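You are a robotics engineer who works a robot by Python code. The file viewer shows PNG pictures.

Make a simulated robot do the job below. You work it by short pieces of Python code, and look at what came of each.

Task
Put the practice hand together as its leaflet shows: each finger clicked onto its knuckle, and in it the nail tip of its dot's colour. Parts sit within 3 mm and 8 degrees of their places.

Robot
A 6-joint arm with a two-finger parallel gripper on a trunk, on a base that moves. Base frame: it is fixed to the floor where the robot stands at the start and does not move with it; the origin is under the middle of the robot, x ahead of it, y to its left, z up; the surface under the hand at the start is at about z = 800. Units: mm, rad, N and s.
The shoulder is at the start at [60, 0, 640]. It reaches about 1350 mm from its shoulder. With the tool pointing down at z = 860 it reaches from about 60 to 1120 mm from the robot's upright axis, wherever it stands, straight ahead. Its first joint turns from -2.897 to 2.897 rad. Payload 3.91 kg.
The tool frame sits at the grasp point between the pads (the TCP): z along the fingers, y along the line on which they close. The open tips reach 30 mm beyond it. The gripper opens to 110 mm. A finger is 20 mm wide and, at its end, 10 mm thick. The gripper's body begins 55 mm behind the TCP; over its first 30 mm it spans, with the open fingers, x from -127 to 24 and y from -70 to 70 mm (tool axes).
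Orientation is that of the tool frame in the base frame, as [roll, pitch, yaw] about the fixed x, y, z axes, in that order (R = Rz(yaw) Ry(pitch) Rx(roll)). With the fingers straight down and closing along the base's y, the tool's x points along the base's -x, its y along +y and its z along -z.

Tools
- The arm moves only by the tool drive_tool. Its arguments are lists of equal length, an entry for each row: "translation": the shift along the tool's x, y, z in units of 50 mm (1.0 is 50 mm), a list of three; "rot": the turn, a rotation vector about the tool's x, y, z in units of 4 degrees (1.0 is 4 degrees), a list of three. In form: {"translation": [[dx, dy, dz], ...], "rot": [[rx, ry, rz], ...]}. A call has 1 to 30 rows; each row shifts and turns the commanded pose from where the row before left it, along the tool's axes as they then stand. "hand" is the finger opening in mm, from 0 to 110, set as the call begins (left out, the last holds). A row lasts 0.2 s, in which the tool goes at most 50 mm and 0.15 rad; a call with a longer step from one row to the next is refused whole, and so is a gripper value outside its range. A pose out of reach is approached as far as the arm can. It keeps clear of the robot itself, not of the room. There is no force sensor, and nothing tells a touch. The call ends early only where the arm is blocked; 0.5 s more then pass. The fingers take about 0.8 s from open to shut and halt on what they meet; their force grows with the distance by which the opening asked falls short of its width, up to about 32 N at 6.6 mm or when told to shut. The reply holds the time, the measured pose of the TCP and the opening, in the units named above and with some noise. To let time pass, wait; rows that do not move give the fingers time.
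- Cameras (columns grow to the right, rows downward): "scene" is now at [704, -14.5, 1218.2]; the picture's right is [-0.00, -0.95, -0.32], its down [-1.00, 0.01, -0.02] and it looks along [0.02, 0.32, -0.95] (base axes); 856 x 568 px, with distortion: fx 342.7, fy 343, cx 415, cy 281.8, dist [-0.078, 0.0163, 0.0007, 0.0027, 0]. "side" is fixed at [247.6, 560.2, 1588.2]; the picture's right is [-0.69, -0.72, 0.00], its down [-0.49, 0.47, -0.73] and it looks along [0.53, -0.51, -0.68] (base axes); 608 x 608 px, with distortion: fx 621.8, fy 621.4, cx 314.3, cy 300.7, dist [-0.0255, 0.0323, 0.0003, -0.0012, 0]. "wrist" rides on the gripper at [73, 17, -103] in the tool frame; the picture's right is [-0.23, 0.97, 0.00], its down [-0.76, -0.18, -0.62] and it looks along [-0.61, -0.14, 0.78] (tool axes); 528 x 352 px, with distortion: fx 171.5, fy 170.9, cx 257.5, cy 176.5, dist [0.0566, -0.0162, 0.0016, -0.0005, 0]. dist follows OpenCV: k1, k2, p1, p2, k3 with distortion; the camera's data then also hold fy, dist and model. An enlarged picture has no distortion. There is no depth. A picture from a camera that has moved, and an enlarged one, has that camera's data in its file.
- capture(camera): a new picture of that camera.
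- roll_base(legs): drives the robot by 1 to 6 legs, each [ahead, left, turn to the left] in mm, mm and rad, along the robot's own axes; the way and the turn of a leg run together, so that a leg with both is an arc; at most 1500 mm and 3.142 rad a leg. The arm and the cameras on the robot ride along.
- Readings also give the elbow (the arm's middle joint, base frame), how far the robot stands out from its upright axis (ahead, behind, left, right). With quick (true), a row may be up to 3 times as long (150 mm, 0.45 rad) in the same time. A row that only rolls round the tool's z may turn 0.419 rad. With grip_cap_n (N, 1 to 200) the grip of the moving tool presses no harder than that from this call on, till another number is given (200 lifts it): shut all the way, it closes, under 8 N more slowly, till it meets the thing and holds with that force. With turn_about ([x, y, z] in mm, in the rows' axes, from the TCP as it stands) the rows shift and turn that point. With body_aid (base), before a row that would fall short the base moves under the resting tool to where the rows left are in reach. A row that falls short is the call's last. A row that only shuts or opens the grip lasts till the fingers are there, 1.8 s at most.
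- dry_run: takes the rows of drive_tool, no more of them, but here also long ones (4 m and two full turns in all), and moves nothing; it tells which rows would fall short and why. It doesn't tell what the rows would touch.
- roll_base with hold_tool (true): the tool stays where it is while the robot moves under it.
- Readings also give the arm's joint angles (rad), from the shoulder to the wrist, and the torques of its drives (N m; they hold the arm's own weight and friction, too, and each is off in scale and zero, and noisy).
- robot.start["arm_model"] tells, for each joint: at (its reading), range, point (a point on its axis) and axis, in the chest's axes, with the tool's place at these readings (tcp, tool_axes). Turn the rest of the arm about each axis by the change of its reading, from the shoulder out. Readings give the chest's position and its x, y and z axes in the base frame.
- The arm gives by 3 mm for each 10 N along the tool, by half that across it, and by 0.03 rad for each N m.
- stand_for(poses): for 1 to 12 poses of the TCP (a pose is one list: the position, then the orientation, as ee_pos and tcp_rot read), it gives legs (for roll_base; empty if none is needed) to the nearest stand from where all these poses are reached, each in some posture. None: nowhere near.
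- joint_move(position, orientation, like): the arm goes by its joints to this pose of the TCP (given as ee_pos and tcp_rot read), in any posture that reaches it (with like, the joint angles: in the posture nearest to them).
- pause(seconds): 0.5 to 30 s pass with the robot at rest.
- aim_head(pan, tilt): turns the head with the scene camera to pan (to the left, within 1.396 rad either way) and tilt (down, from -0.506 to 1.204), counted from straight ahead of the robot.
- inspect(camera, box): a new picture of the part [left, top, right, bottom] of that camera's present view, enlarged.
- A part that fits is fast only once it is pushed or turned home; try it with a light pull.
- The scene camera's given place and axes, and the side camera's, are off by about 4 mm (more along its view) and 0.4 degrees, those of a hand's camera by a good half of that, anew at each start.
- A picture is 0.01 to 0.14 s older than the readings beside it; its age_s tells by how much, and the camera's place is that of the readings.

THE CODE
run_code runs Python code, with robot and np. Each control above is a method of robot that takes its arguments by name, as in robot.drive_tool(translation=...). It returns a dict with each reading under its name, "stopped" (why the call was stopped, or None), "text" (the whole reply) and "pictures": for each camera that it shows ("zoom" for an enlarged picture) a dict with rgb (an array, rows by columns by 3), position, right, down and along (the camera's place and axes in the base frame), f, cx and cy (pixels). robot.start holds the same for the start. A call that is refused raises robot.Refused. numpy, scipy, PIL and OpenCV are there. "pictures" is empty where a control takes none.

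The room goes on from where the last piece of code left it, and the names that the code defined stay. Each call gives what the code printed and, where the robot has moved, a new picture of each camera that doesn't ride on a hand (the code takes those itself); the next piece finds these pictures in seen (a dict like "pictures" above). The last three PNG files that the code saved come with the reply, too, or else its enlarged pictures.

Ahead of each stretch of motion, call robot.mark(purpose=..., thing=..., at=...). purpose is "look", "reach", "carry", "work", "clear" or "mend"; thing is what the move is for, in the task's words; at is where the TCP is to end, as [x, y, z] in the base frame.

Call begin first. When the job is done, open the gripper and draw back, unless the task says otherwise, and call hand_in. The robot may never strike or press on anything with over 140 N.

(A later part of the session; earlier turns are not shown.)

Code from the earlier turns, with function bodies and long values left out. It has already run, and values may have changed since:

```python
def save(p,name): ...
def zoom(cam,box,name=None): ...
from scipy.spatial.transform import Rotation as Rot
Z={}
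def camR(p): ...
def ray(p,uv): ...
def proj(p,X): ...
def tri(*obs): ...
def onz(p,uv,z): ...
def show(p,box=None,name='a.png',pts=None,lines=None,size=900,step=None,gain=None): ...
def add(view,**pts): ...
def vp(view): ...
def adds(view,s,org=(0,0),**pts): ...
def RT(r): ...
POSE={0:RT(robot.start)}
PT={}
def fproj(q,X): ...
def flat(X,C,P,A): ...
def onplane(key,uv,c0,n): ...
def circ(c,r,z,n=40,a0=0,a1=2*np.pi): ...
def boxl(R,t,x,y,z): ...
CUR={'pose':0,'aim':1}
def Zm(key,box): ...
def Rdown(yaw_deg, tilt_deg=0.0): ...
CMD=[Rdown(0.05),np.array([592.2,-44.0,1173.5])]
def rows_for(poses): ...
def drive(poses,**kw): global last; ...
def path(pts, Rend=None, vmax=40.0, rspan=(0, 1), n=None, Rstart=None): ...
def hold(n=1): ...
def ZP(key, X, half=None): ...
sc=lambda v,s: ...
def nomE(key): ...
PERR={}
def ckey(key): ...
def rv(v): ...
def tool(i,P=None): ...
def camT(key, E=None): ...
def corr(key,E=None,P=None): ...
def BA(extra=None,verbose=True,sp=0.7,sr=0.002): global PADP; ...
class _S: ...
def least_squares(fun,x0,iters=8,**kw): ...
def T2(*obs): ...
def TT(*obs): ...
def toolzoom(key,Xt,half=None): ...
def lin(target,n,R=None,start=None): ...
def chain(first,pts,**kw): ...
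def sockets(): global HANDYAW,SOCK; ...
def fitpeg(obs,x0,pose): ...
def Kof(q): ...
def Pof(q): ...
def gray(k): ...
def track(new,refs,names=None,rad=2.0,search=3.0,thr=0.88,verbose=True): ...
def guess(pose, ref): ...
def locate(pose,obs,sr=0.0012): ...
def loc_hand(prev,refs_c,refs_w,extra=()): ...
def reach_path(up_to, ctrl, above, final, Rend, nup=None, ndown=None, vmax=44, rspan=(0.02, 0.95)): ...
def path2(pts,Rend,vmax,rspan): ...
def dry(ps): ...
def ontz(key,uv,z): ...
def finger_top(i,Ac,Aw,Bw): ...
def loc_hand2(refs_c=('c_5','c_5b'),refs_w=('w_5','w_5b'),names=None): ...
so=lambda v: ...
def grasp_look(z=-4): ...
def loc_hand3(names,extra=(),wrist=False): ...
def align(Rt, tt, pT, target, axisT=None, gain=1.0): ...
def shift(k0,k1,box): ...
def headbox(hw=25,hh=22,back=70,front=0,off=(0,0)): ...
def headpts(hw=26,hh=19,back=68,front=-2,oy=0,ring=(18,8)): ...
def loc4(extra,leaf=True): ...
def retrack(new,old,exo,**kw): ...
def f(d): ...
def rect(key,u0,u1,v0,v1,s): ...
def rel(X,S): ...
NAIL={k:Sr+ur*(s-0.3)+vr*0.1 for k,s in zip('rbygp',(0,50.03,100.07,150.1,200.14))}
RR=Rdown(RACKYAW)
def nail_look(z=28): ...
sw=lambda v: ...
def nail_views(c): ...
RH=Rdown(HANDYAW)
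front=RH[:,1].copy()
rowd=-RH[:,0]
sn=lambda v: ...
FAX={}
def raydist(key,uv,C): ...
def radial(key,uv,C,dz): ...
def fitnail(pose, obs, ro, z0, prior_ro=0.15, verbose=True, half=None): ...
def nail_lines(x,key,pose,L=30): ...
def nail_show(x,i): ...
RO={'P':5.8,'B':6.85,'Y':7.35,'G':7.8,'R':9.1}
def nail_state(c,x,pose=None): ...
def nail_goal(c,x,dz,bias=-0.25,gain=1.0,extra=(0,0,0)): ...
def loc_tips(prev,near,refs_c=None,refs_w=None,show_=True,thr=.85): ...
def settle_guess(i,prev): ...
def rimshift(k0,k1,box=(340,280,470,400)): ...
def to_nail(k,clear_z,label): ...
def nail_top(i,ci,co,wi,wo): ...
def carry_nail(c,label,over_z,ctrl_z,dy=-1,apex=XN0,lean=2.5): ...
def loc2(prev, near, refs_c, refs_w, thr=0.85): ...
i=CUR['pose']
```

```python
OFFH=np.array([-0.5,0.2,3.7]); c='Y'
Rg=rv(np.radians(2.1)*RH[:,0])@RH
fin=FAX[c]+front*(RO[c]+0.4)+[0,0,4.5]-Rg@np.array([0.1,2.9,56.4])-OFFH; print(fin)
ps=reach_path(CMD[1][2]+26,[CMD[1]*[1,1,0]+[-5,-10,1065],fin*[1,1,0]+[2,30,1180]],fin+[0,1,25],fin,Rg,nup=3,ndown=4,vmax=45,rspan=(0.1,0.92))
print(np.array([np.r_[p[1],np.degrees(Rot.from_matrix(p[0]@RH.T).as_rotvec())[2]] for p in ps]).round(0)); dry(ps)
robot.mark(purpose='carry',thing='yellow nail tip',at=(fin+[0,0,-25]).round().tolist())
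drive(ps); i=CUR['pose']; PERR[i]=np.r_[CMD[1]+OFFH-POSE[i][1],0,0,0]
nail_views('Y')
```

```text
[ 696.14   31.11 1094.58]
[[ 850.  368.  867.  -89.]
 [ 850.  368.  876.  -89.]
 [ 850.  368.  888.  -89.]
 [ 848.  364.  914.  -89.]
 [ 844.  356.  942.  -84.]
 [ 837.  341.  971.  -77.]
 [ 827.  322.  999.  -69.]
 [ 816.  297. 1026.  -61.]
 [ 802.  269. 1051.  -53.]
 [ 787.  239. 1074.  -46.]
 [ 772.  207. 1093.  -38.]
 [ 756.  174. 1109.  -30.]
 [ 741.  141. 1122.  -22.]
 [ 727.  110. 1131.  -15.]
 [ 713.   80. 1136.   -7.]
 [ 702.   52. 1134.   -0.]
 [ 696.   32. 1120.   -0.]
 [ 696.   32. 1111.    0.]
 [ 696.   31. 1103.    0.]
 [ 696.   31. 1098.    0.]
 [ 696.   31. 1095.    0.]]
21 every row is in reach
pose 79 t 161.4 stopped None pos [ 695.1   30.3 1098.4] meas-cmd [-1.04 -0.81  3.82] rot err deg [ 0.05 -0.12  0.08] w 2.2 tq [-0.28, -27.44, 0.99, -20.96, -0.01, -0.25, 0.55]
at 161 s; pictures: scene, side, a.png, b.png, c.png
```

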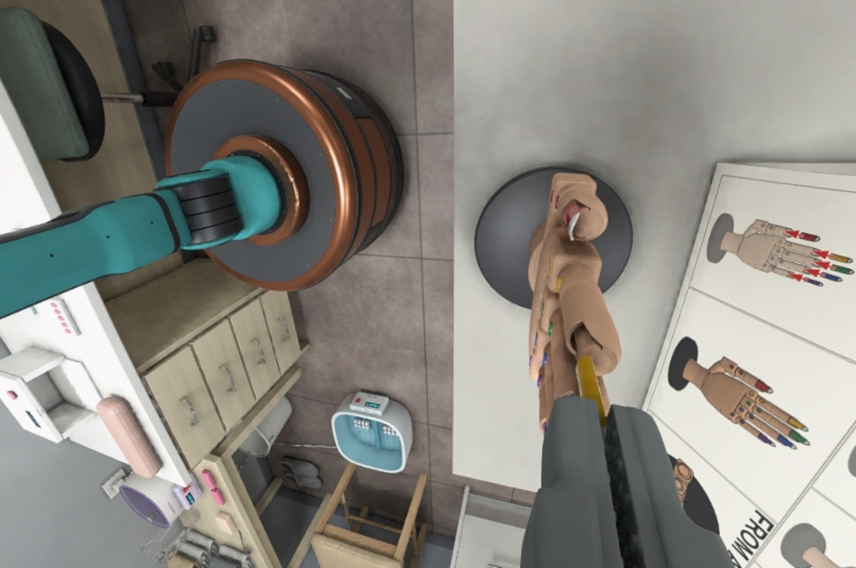

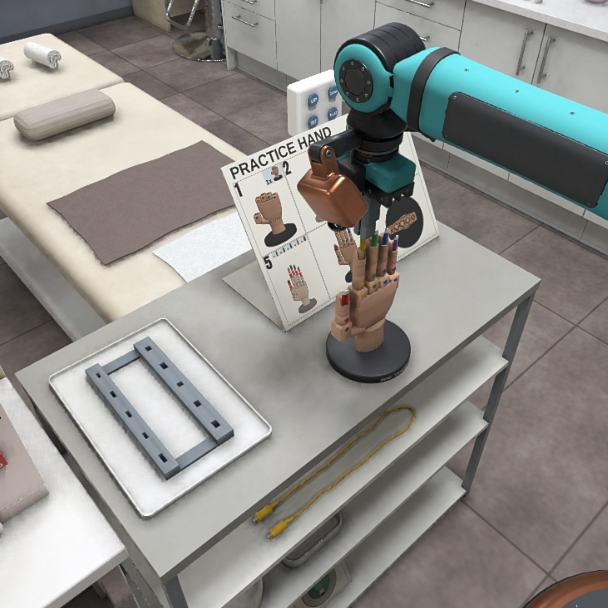

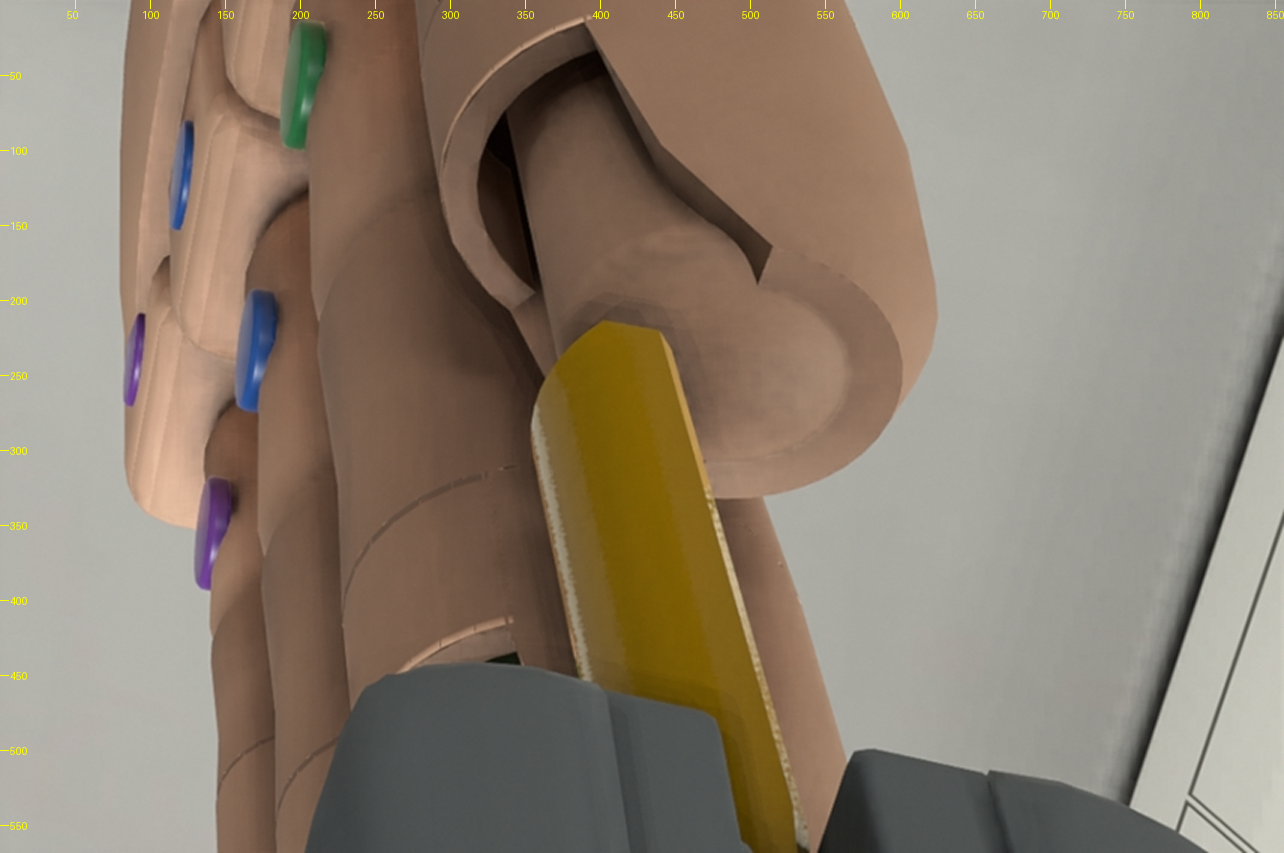

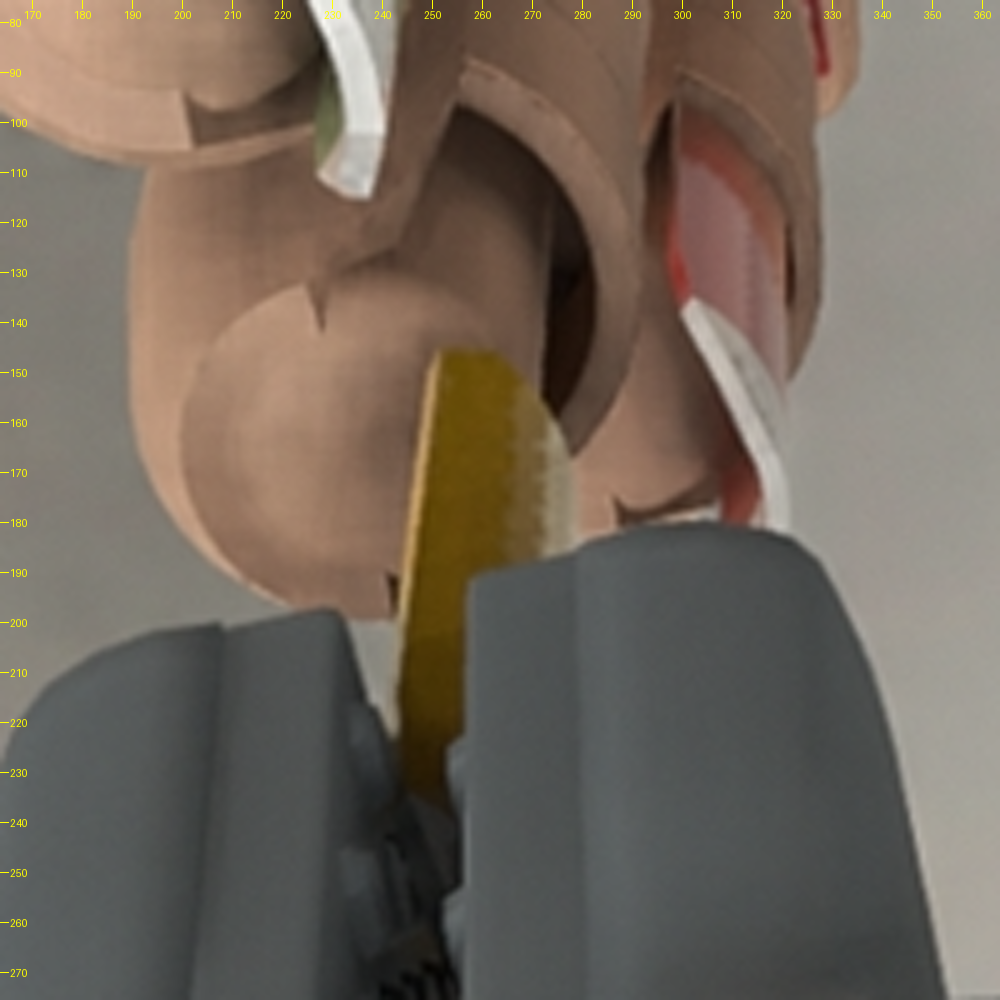

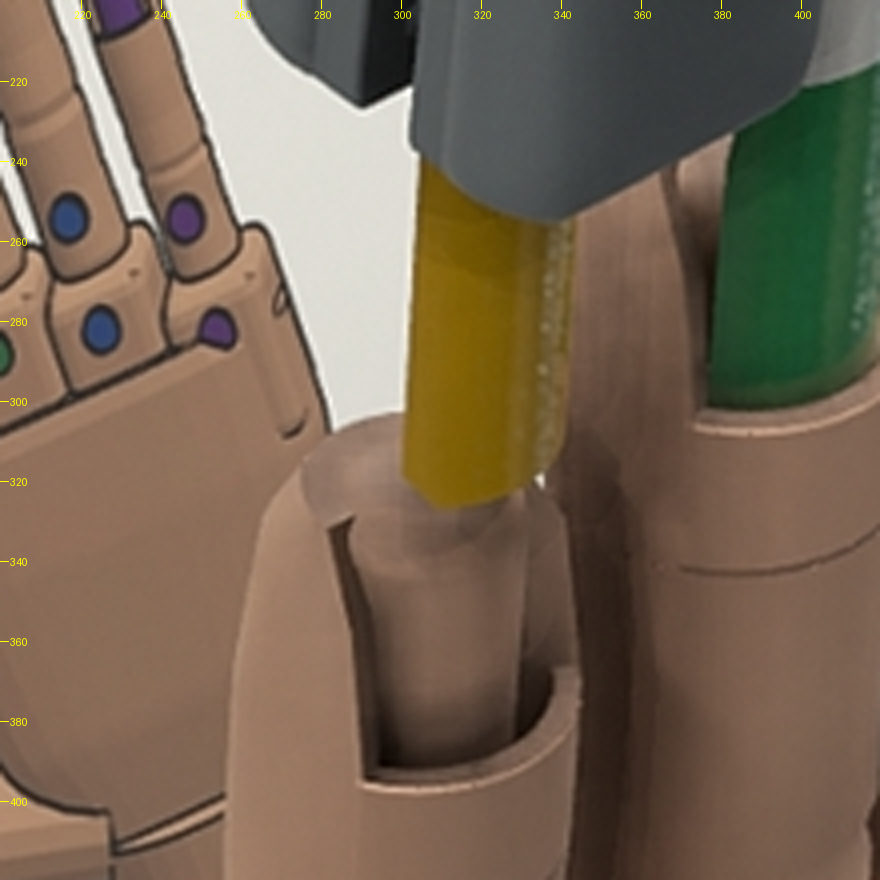

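```python
i=79; C,Wk,S='c_79','w_79','s_79'
ob=[(n,C,sc(p,1.5)) for n,p in dict(tYAo=(772,245),tYAi=(758,284),bYAo=(591,19),bYAi=(602,48)).items()]
ob+=[(n,Wk,sn(p)) for n,p in dict(tYBo=(307,285),tYBi=(323,333),tYAi=(387,572),tYAo=(391,615),tGAi=(184,91),tGAo=(192,149),tRAi=(613,497)).items()]
R,t=locate(i,ob)
for n,v,uv in ob: print(n,v,(proj(corr(v),PT[n])-uv).round(1))
for n,p in dict(tYAo=(328,528),tYAi=(353,516),bYAo=(360,783)).items(): print(n,(proj(corr(S),PT[n])-so(p)).round(1))
Q={}
Q['bYBi']=T2((C,sc((534,291),1.5)),(Wk,sn((456,103)))); Q['bYBo']=T2((C,sc((511,308),1.5)),(Wk,sn((463,60))))
for n,(X,r) in list(Q.items())+[(n,(PT[n],0)) for n in('bYAi','bYAo','tYAi','tYAo','tYBi','tYBo')]:
    e=X-FAX['Y']; print(n,X,r,round(e@rowd,2),round(e@front,2),round(e[2],2),round(np.hypot(e@rowd,e@front),2))
nobs=[('ctop',C,sc((660,330),1.5),-1),('cbot',C,sc((603,320),1.5),-1),('edge',C,sc((795,830),1.5),-1),('edge',C,sc((729,580),1.5),-1),('sil',C,sc((531,425),1.5),0),('sil',C,sc((577,675),1.5),0),('arc',C,sc((555,365),1.5),0),
('ctop',Wk,sn((442,350)),1),('cbot',Wk,sn((487,351)),1),('edge',Wk,sn((402,700)),1),('sil',Wk,sn((579,510)),0),('sil',Wk,sn((579,545)),0),('arc',Wk,sn((537,390)),0),
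('cbot',S,so((440,507)),-1),('edge',S,so((421,165)),-1),('edge',S,so((403,465)),-1),('arc',S,so((500,498)),0),('sil',S,so((568,420)),0),('sil',S,so((578,230)),0)]
xn=fitnail(i,nobs,RO['Y'],56.4); nail_state('Y',xn); nail_show(xn,i)
```

```text
located 79 [ 695.99   31.61 1098.16] true-cmd [-0.15  0.5   3.58] [ 0.04 -0.08  0.1 ] n 11 res 1.25 2.84
tYAo c_79 [ 1.6 -0.1]
tYAi c_79 [ 2.2 -2. ]
bYAo c_79 [-2.4  0.1]
bYAi c_79 [-3.3  1.7]
tYBo w_79 [-0.7 -0.7]
tYBi w_79 [0.4 0.5]
tYAi w_79 [-0.8 -0.7]
tYAo w_79 [1.  1.3]
tGAi w_79 [-0.7 -0.3]
tGAo w_79 [0.3 0.2]
tRAi w_79 [0.2 0.1]
tYAo [0.2 0.5]
tYAi [0.6 0.8]
bYAo [1.  0.5]
bYBi [ 697.71   24.58 1024.43] [0.06, 0.06] -6.45 4.33 -12.89 7.77
bYBo [ 696.99   23.29 1024.11] [0.12, 0.12] -7.79 4.95 -13.2 9.23
bYAi [ 698.7    37.49 1024.52] 0 6.49 4.33 -12.79 7.8
bYAo [ 698.21   38.82 1024.21] 0 7.79 4.93 -13.1 9.22
tYAi [ 703.25   35.05 1037.17] 0 4.41 -0.38 -0.14 4.43
tYAo [ 703.39   36.97 1037.43] 0 6.34 -0.38 0.12 6.35
tYBi [ 702.37   26.26 1037.44] 0 -4.42 -0.18 0.13 4.42
tYBo [ 702.49   24.34 1037.21] 0 -6.33 -0.45 -0.1 6.35
nail origin [ 0.39 -4.25 56.41] rot deg [-2.09  0.65 -0.8 ] ro,al,al2,ch [7.34 0.94 0.68 2.07] 
 sd [0.06 0.15 0.11] [0.17 0.36 0.36] [0.14 0.02 0.01 0.14] 
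 res [ 0.1  0.1 -0.1 -0.6  0.3  0.5  0.2 -0.7 -1.1  0.7  0.3 -1.4 -0.3 -0.6  1.4  0.4  0.7  0.2 -0.2  0.4  0.8  0.2  0.4  0.1 -0.3 -0.5 -0.1 -0.1 -0.8
 -0.1  0.1  0.2  0.1  0.4 -0.4 -0.4  0. ]
 apex at end [ 0.49  3.08 56.14] apex at grip [ 0.15  2.01 26.75]
nail end: along row -0.02  front 0.19  above tip 4.63 | rot (hand axes) deg [ 0.08  0.61 -0.89]
at 161 s; pictures: a.png, b.png, c.png
```

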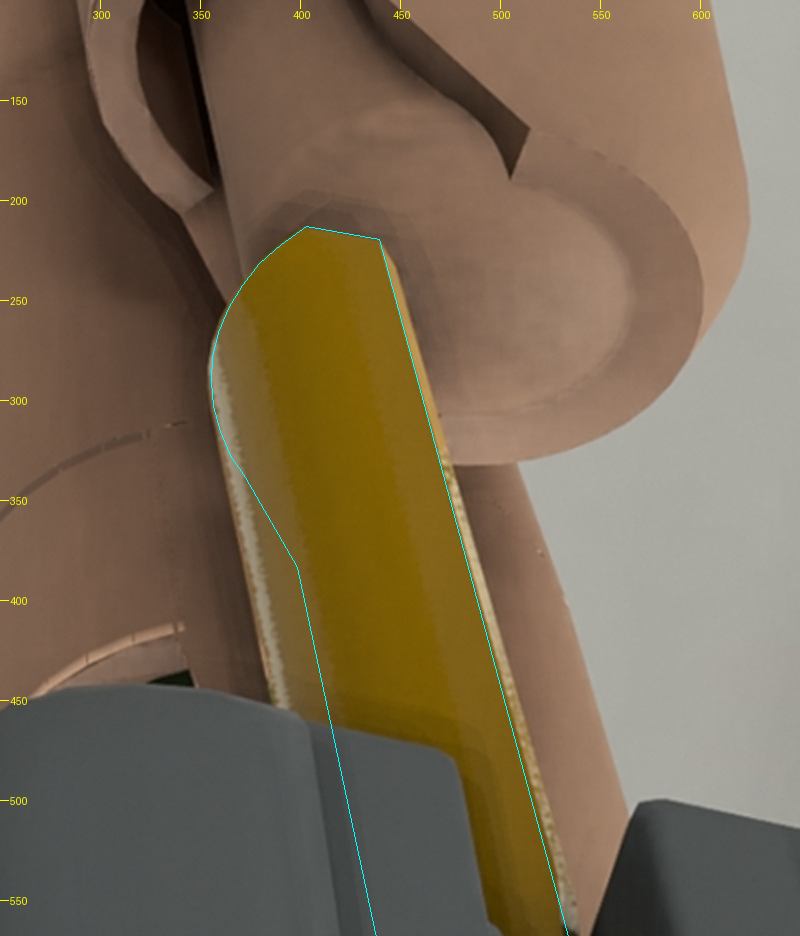

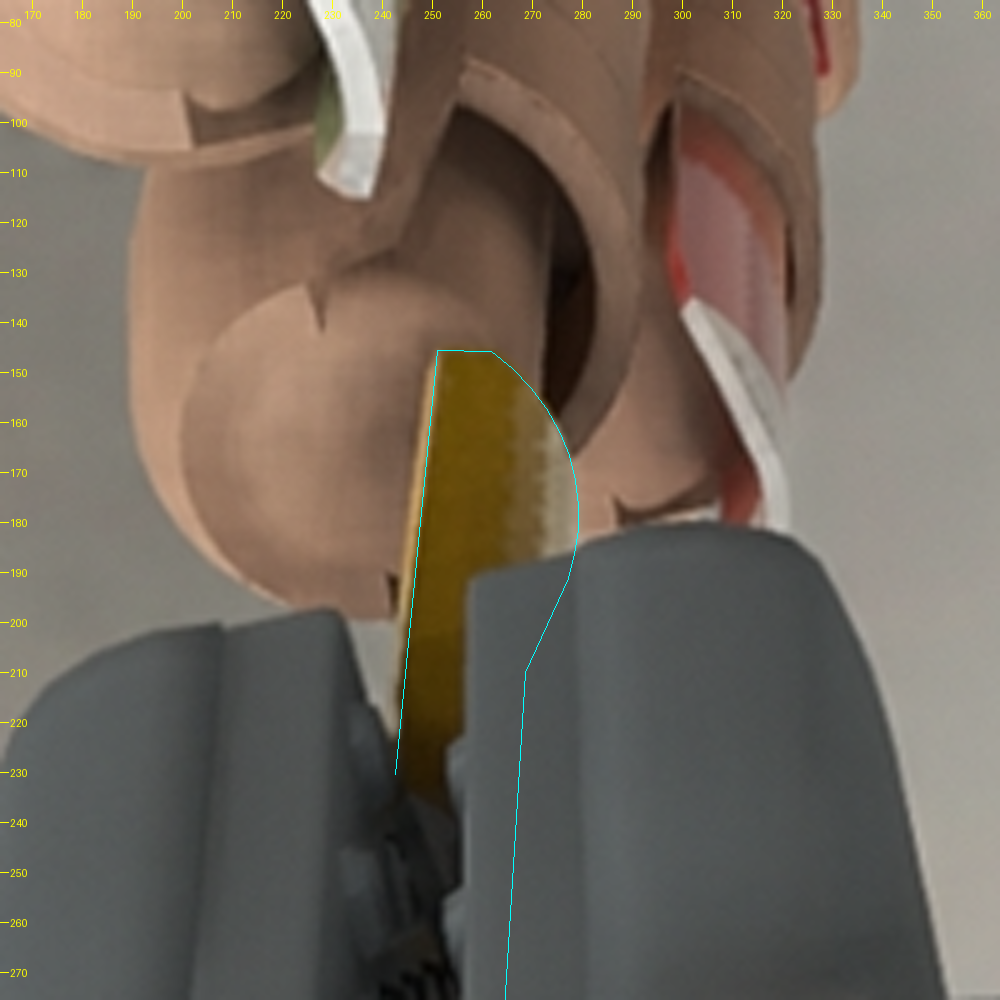

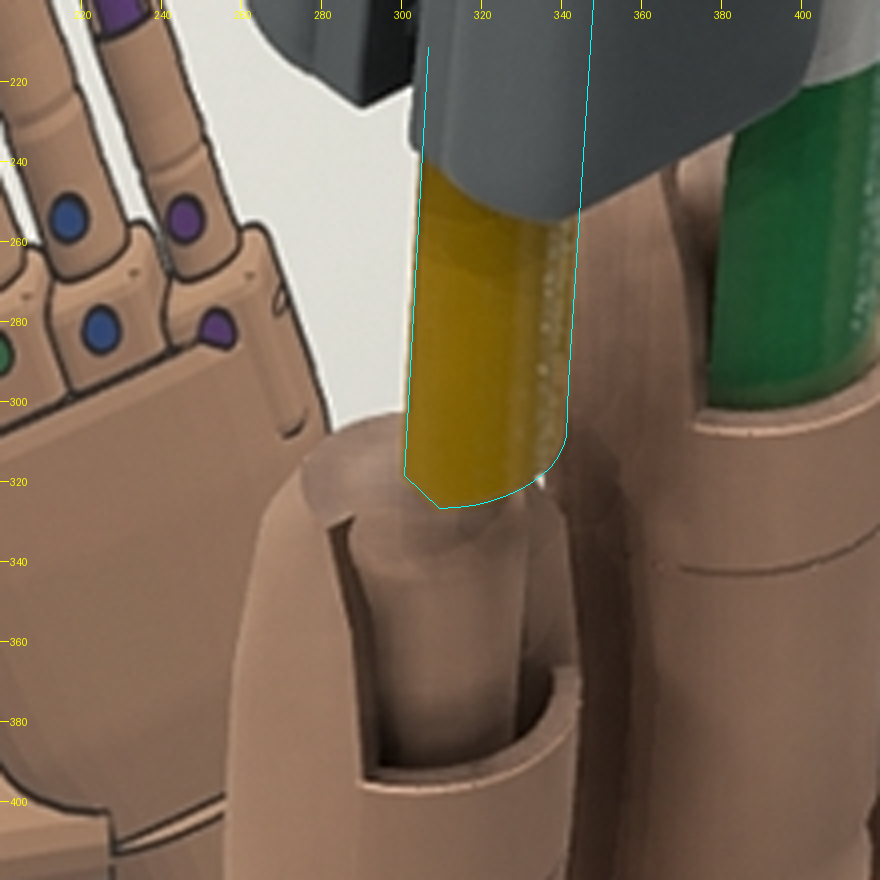

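```python
PT['bYBi']=Q['bYBi'][0]; PT['bYBo']=Q['bYBo'][0]
for n,v,uv in ob: add(v,**{n:uv})
adds('c_79',1.5,bYBi=(534,291),bYBo=(511,308)); add('w_79',bYBi=sn((456,103)),bYBo=sn((463,60)))
t0=CMD[1].copy()
robot.mark(purpose='work',thing='yellow nail tip',at=(t0+[0,0,-24]).round().tolist())
drive([(CMD[0],t0+[0,0,-z]) for z in (2.5,5.5,8.3)])
tq=last['joint torques']
if last['ee_pos'][2]-CMD[1][2]<5.8 and tq[3]<-19.3:
    t1=CMD[1].copy()
    drive([(CMD[0],t1+[0,0,-z]-0.35*front*min(1,z/5.5)) for z in (2.7,5.8,8.1)])
if last['ee_pos'][2]-CMD[1][2]<5.8:
    ob=loc2(79,[FAX['Y']+front*3+[0,0,-6]],['c_79'],['w_79'])
    nail_state('Y',xn); i=CUR['pose']; ZP('s_%d'%i,FAX['Y']+[0,0,5],45); nail_show(xn,i)
```

```text
pose 80 t 162.4 stopped None pos [ 695.7   32.2 1091. ] meas-cmd [-0.44  1.09  4.72] rot err deg [ 0.05 -0.12  0.08] w 2.2 tq [-0.57, -27.95, 0.75, -20.37, 0.09, -0.35, 0.52]
pose 81 t 163.4 stopped None pos [ 695.7   31.6 1081.5] meas-cmd [-0.79  0.52  3.32] rot err deg [ 0.05 -0.12  0.08] w 2.2 tq [0.09, -27.97, 1.15, -20.75, 0.07, -0.28, 0.46]
located 81 [ 696.22   31.62 1081.91] true-cmd [-0.27  0.54  3.74] [ 0.05 -0.13  0.12] n 14 res 0.55 31.08
located 81 [ 696.22   31.62 1081.91] true-cmd [-0.27  0.53  3.73] [ 0.06 -0.13  0.1 ] n 13 res 0.49 2.39
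[('tYAo', 'c'), ('tYAi', 'c'), ('bYAo', 'c'), ('bYAi', 'c'), ('tYAo', 'c'), ('tYAi', 'c'), ('bYAo', 'c'), ('bYAi', 'c'), ('tYBi', 'w'), ('tGAi', 'w'), ('tGAo', 'w'), ('bYBi', 'w'), ('bYBo', 'w')]
nail end: along row 0.03  front -0.09  above tip -11.62 | rot (hand axes) deg [ 0.13  0.59 -0.89]
at 163 s; pictures: scene, side, a.png, b.png, c.png
```

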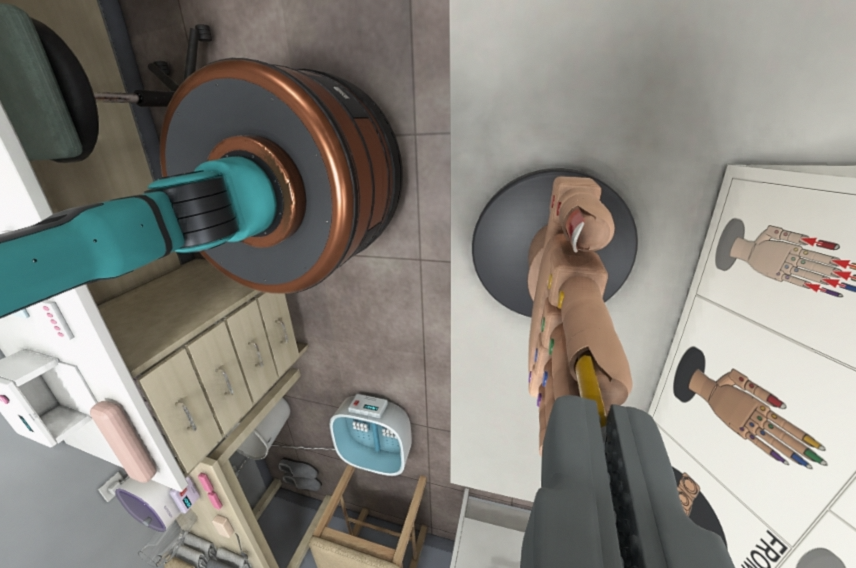

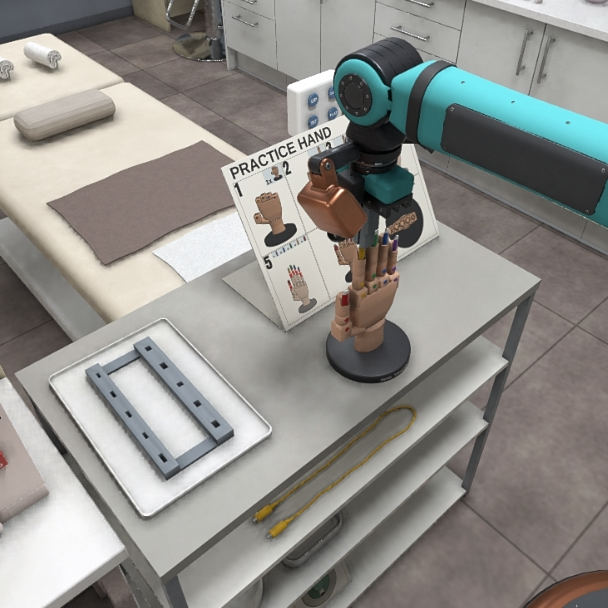

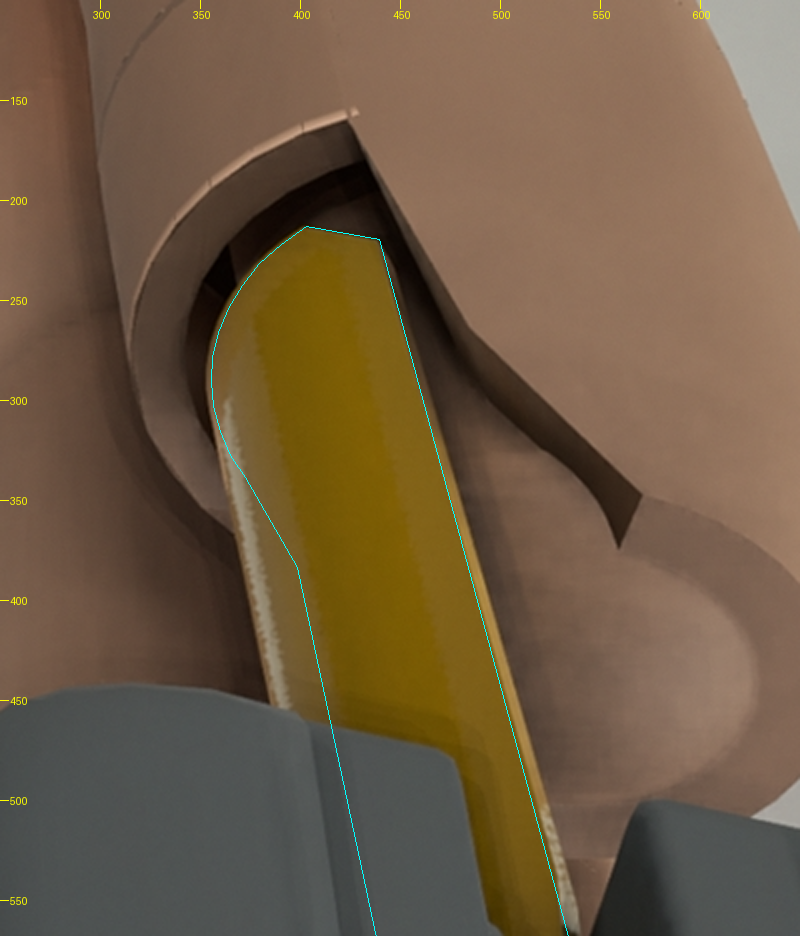

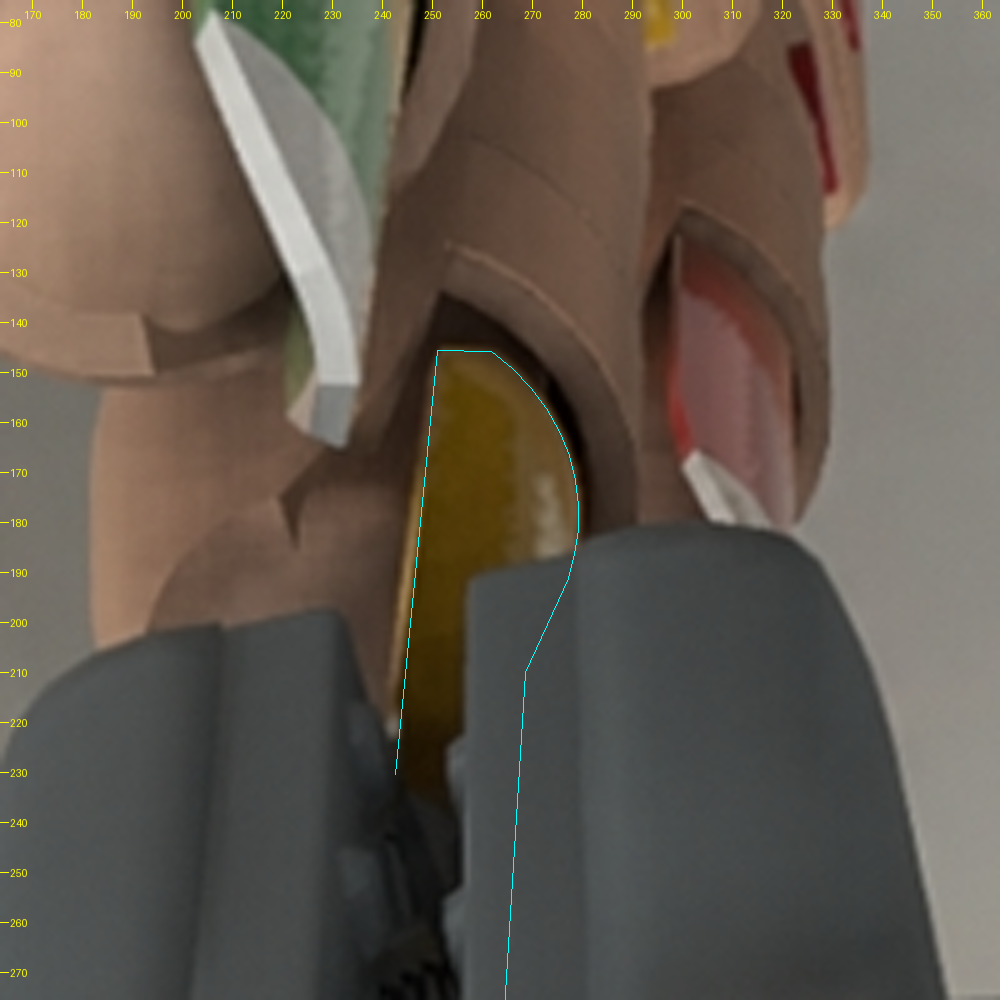

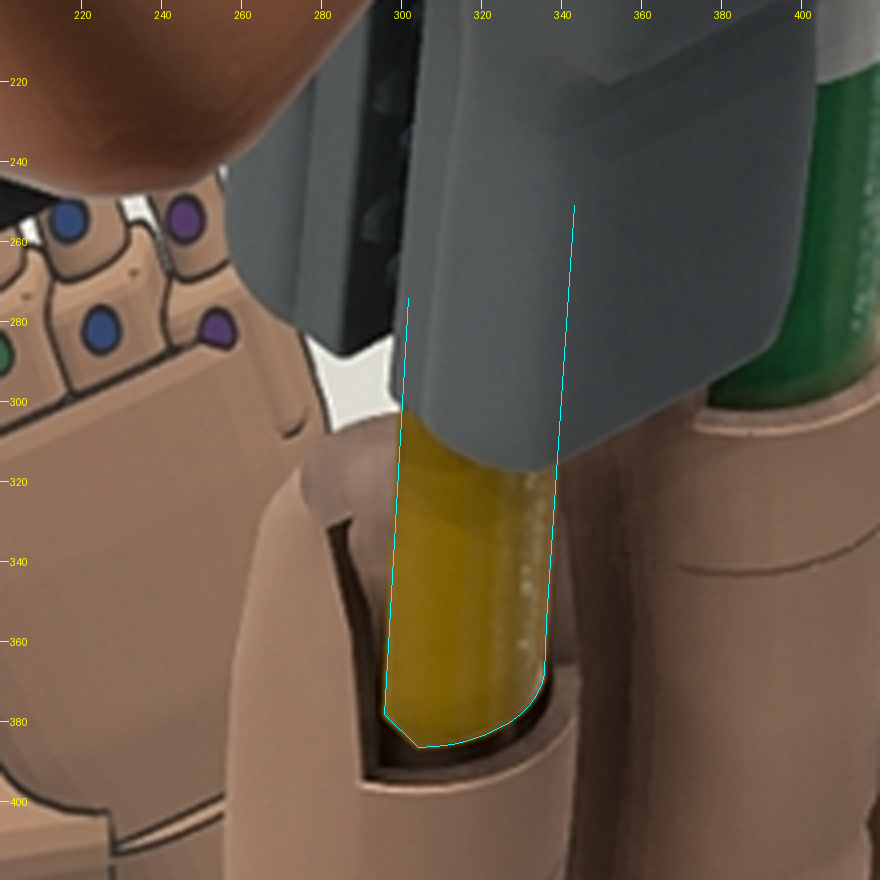

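```python
t0=CMD[1].copy()
drive([(CMD[0],t0+[0,0,-z]) for z in (2.5,5.5,8.5,11,12.9,13.8,13.8)])
i=CUR['pose']; guess(i,81); nail_views('Y')
```

```text
pose 82 t 164.9 stopped None pos [ 694.8   32.1 1070.4] meas-cmd [-1.69  1.02  6.02] rot err deg [ 0.05 -0.12  0.08] w 2.2 tq [-0.58, -23.69, 0.89, -15.91, 0.22, -0.3, 0.53]
at 165 s; pictures: scene, side, a.png, b.png, c.png
```

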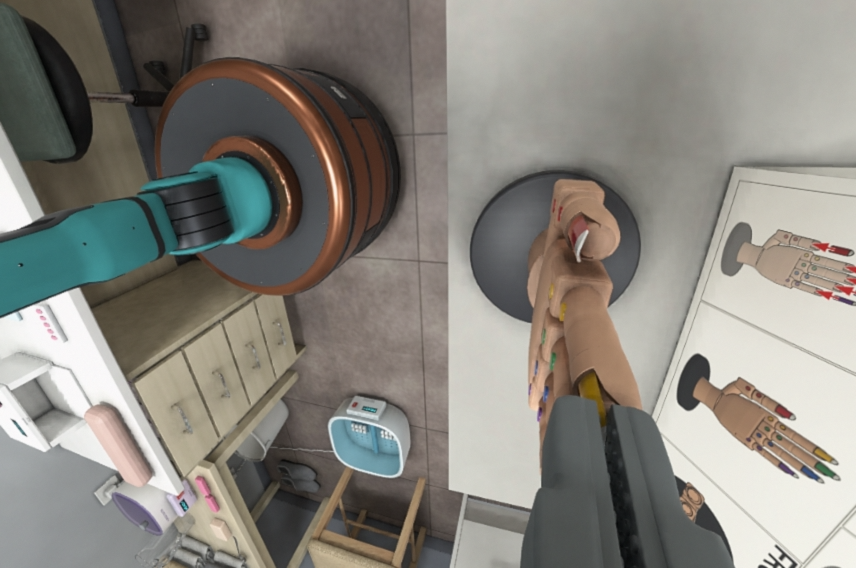

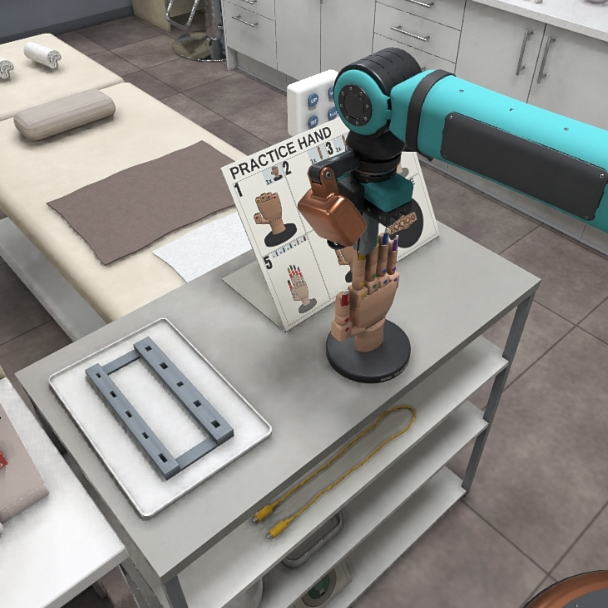

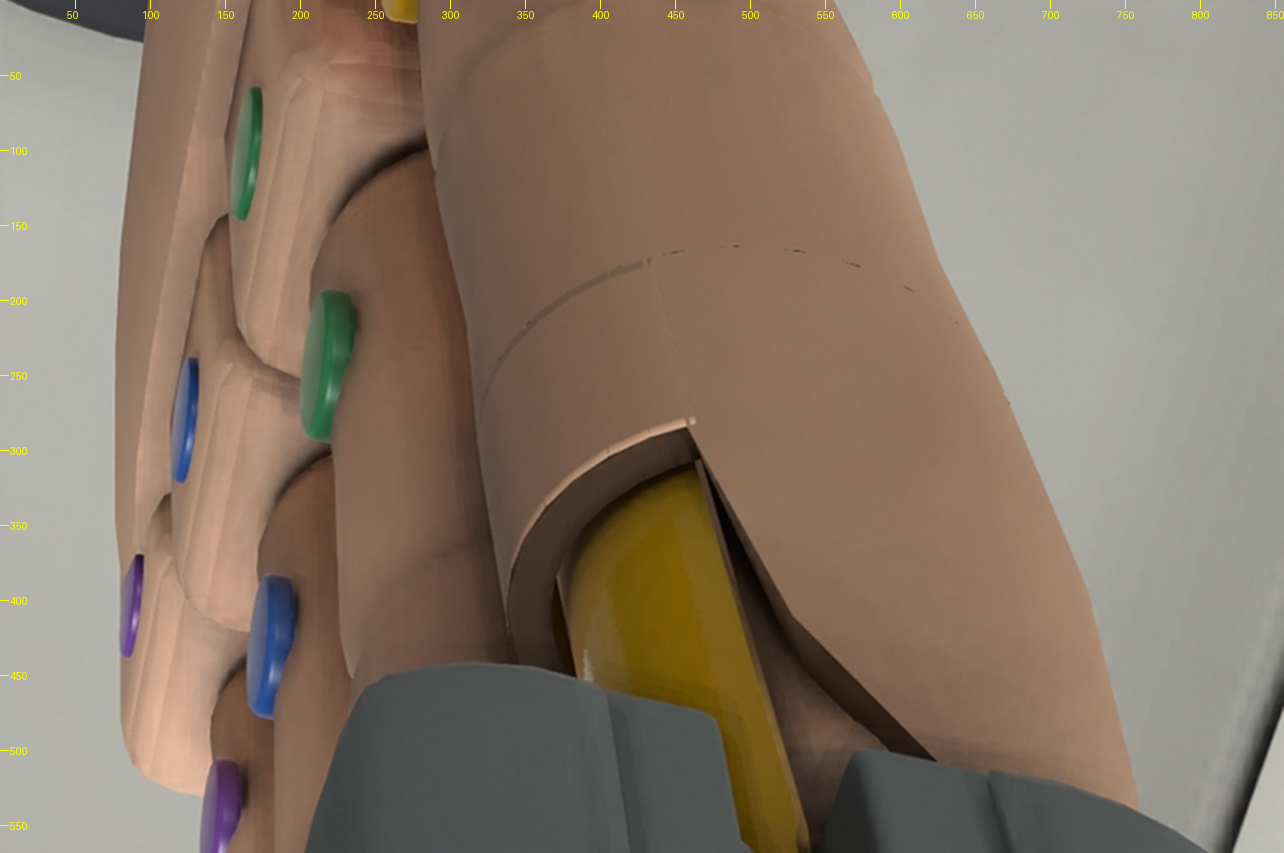

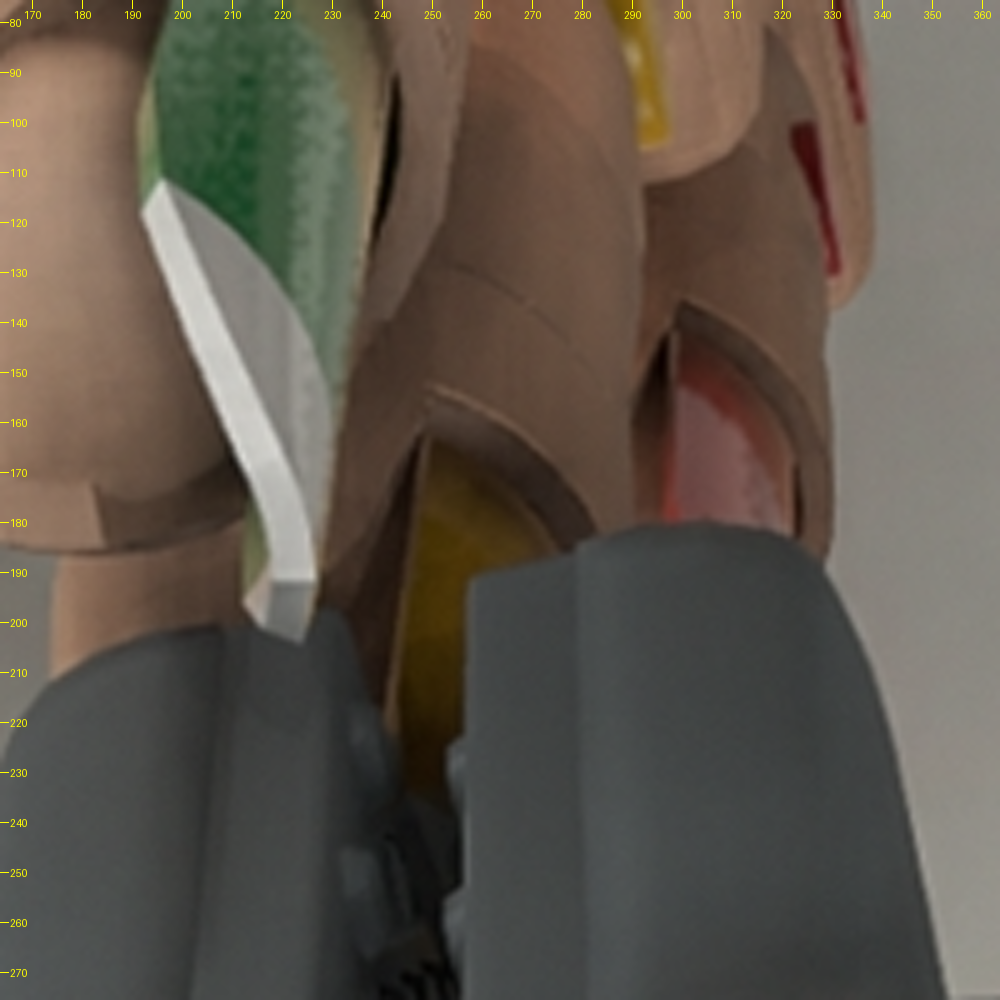

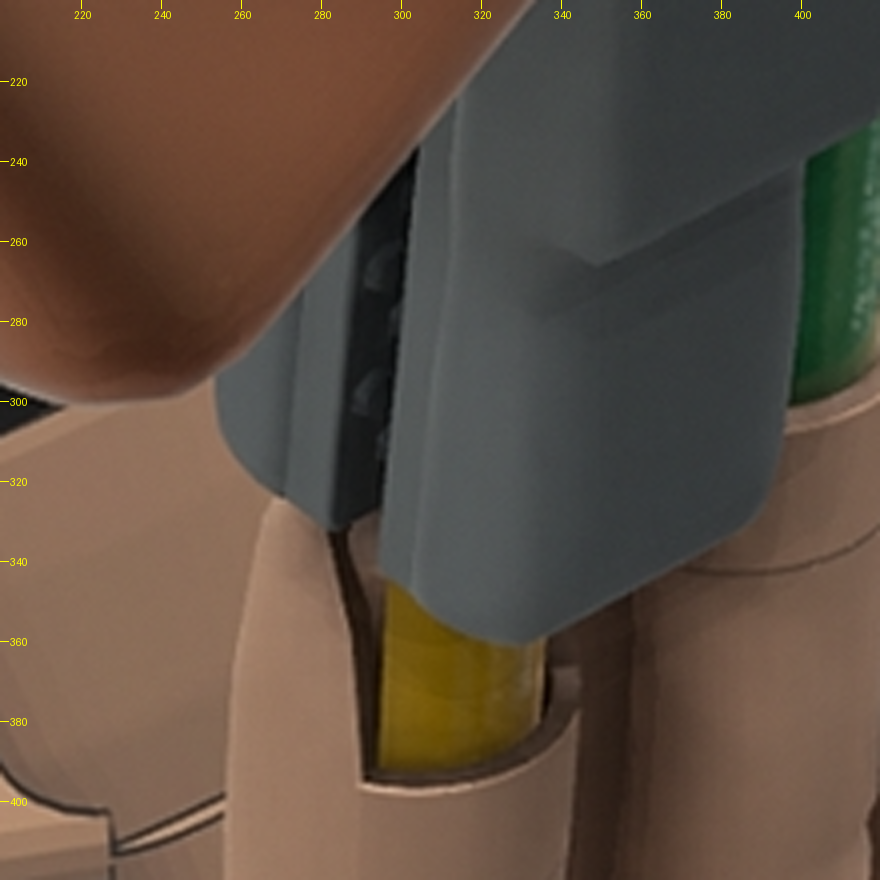

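```python
b=CMD[1].copy(); fin=b+[-22,-10,112]
robot.mark(purpose='clear',thing='yellow nail tip',at=fin.round().tolist())
drive([(CMD[0],b+[0,0,1.2]),(CMD[0],b+[0,0,2.3])],hand=20)
if last['width']>15:
    drive([(CMD[0],b+np.array(d,float)) for d in ([0,0,12],[0,0,30],[0,0,52],[-6,-3,78],[-15,-7,100],[-22,-10,112])],hand=70)
    i=CUR['pose']; guess(i,81)
    ZP('s_%d'%i,[700,10,985],62); show(Z['s_%d'%i],None,'a.png',size=1216)
    ZP('c_%d'%i,[697,5,1035],110); show(Z['c_%d'%i],None,'b.png',size=1284)
    ZP('w_%d'%i,[697,5,1035],60); show(Z['w_%d'%i],None,'c.png',size=1320)
```

```text
pose 83 t 165.8 stopped None pos [ 695.7   30.5 1069.8] meas-cmd [-0.79 -0.58  3.12] rot err deg [ 0.05 -0.12  0.08] w 20.5 tq [-0.47, -28.01, 0.78, -20.97, 0.05, -0.12, 0.66]
pose 84 t 167.5 stopped None pos [ 674.9   20.3 1179.5] meas-cmd [ 0.41 -0.78  3.12] rot err deg [-0.   -0.05  0.14] w 69.9 tq [0.15, -26.36, 0.75, -20.08, -0.04, -0.17, 0.46]
at 168 s; pictures: scene, side, a.png, b.png, c.png
```

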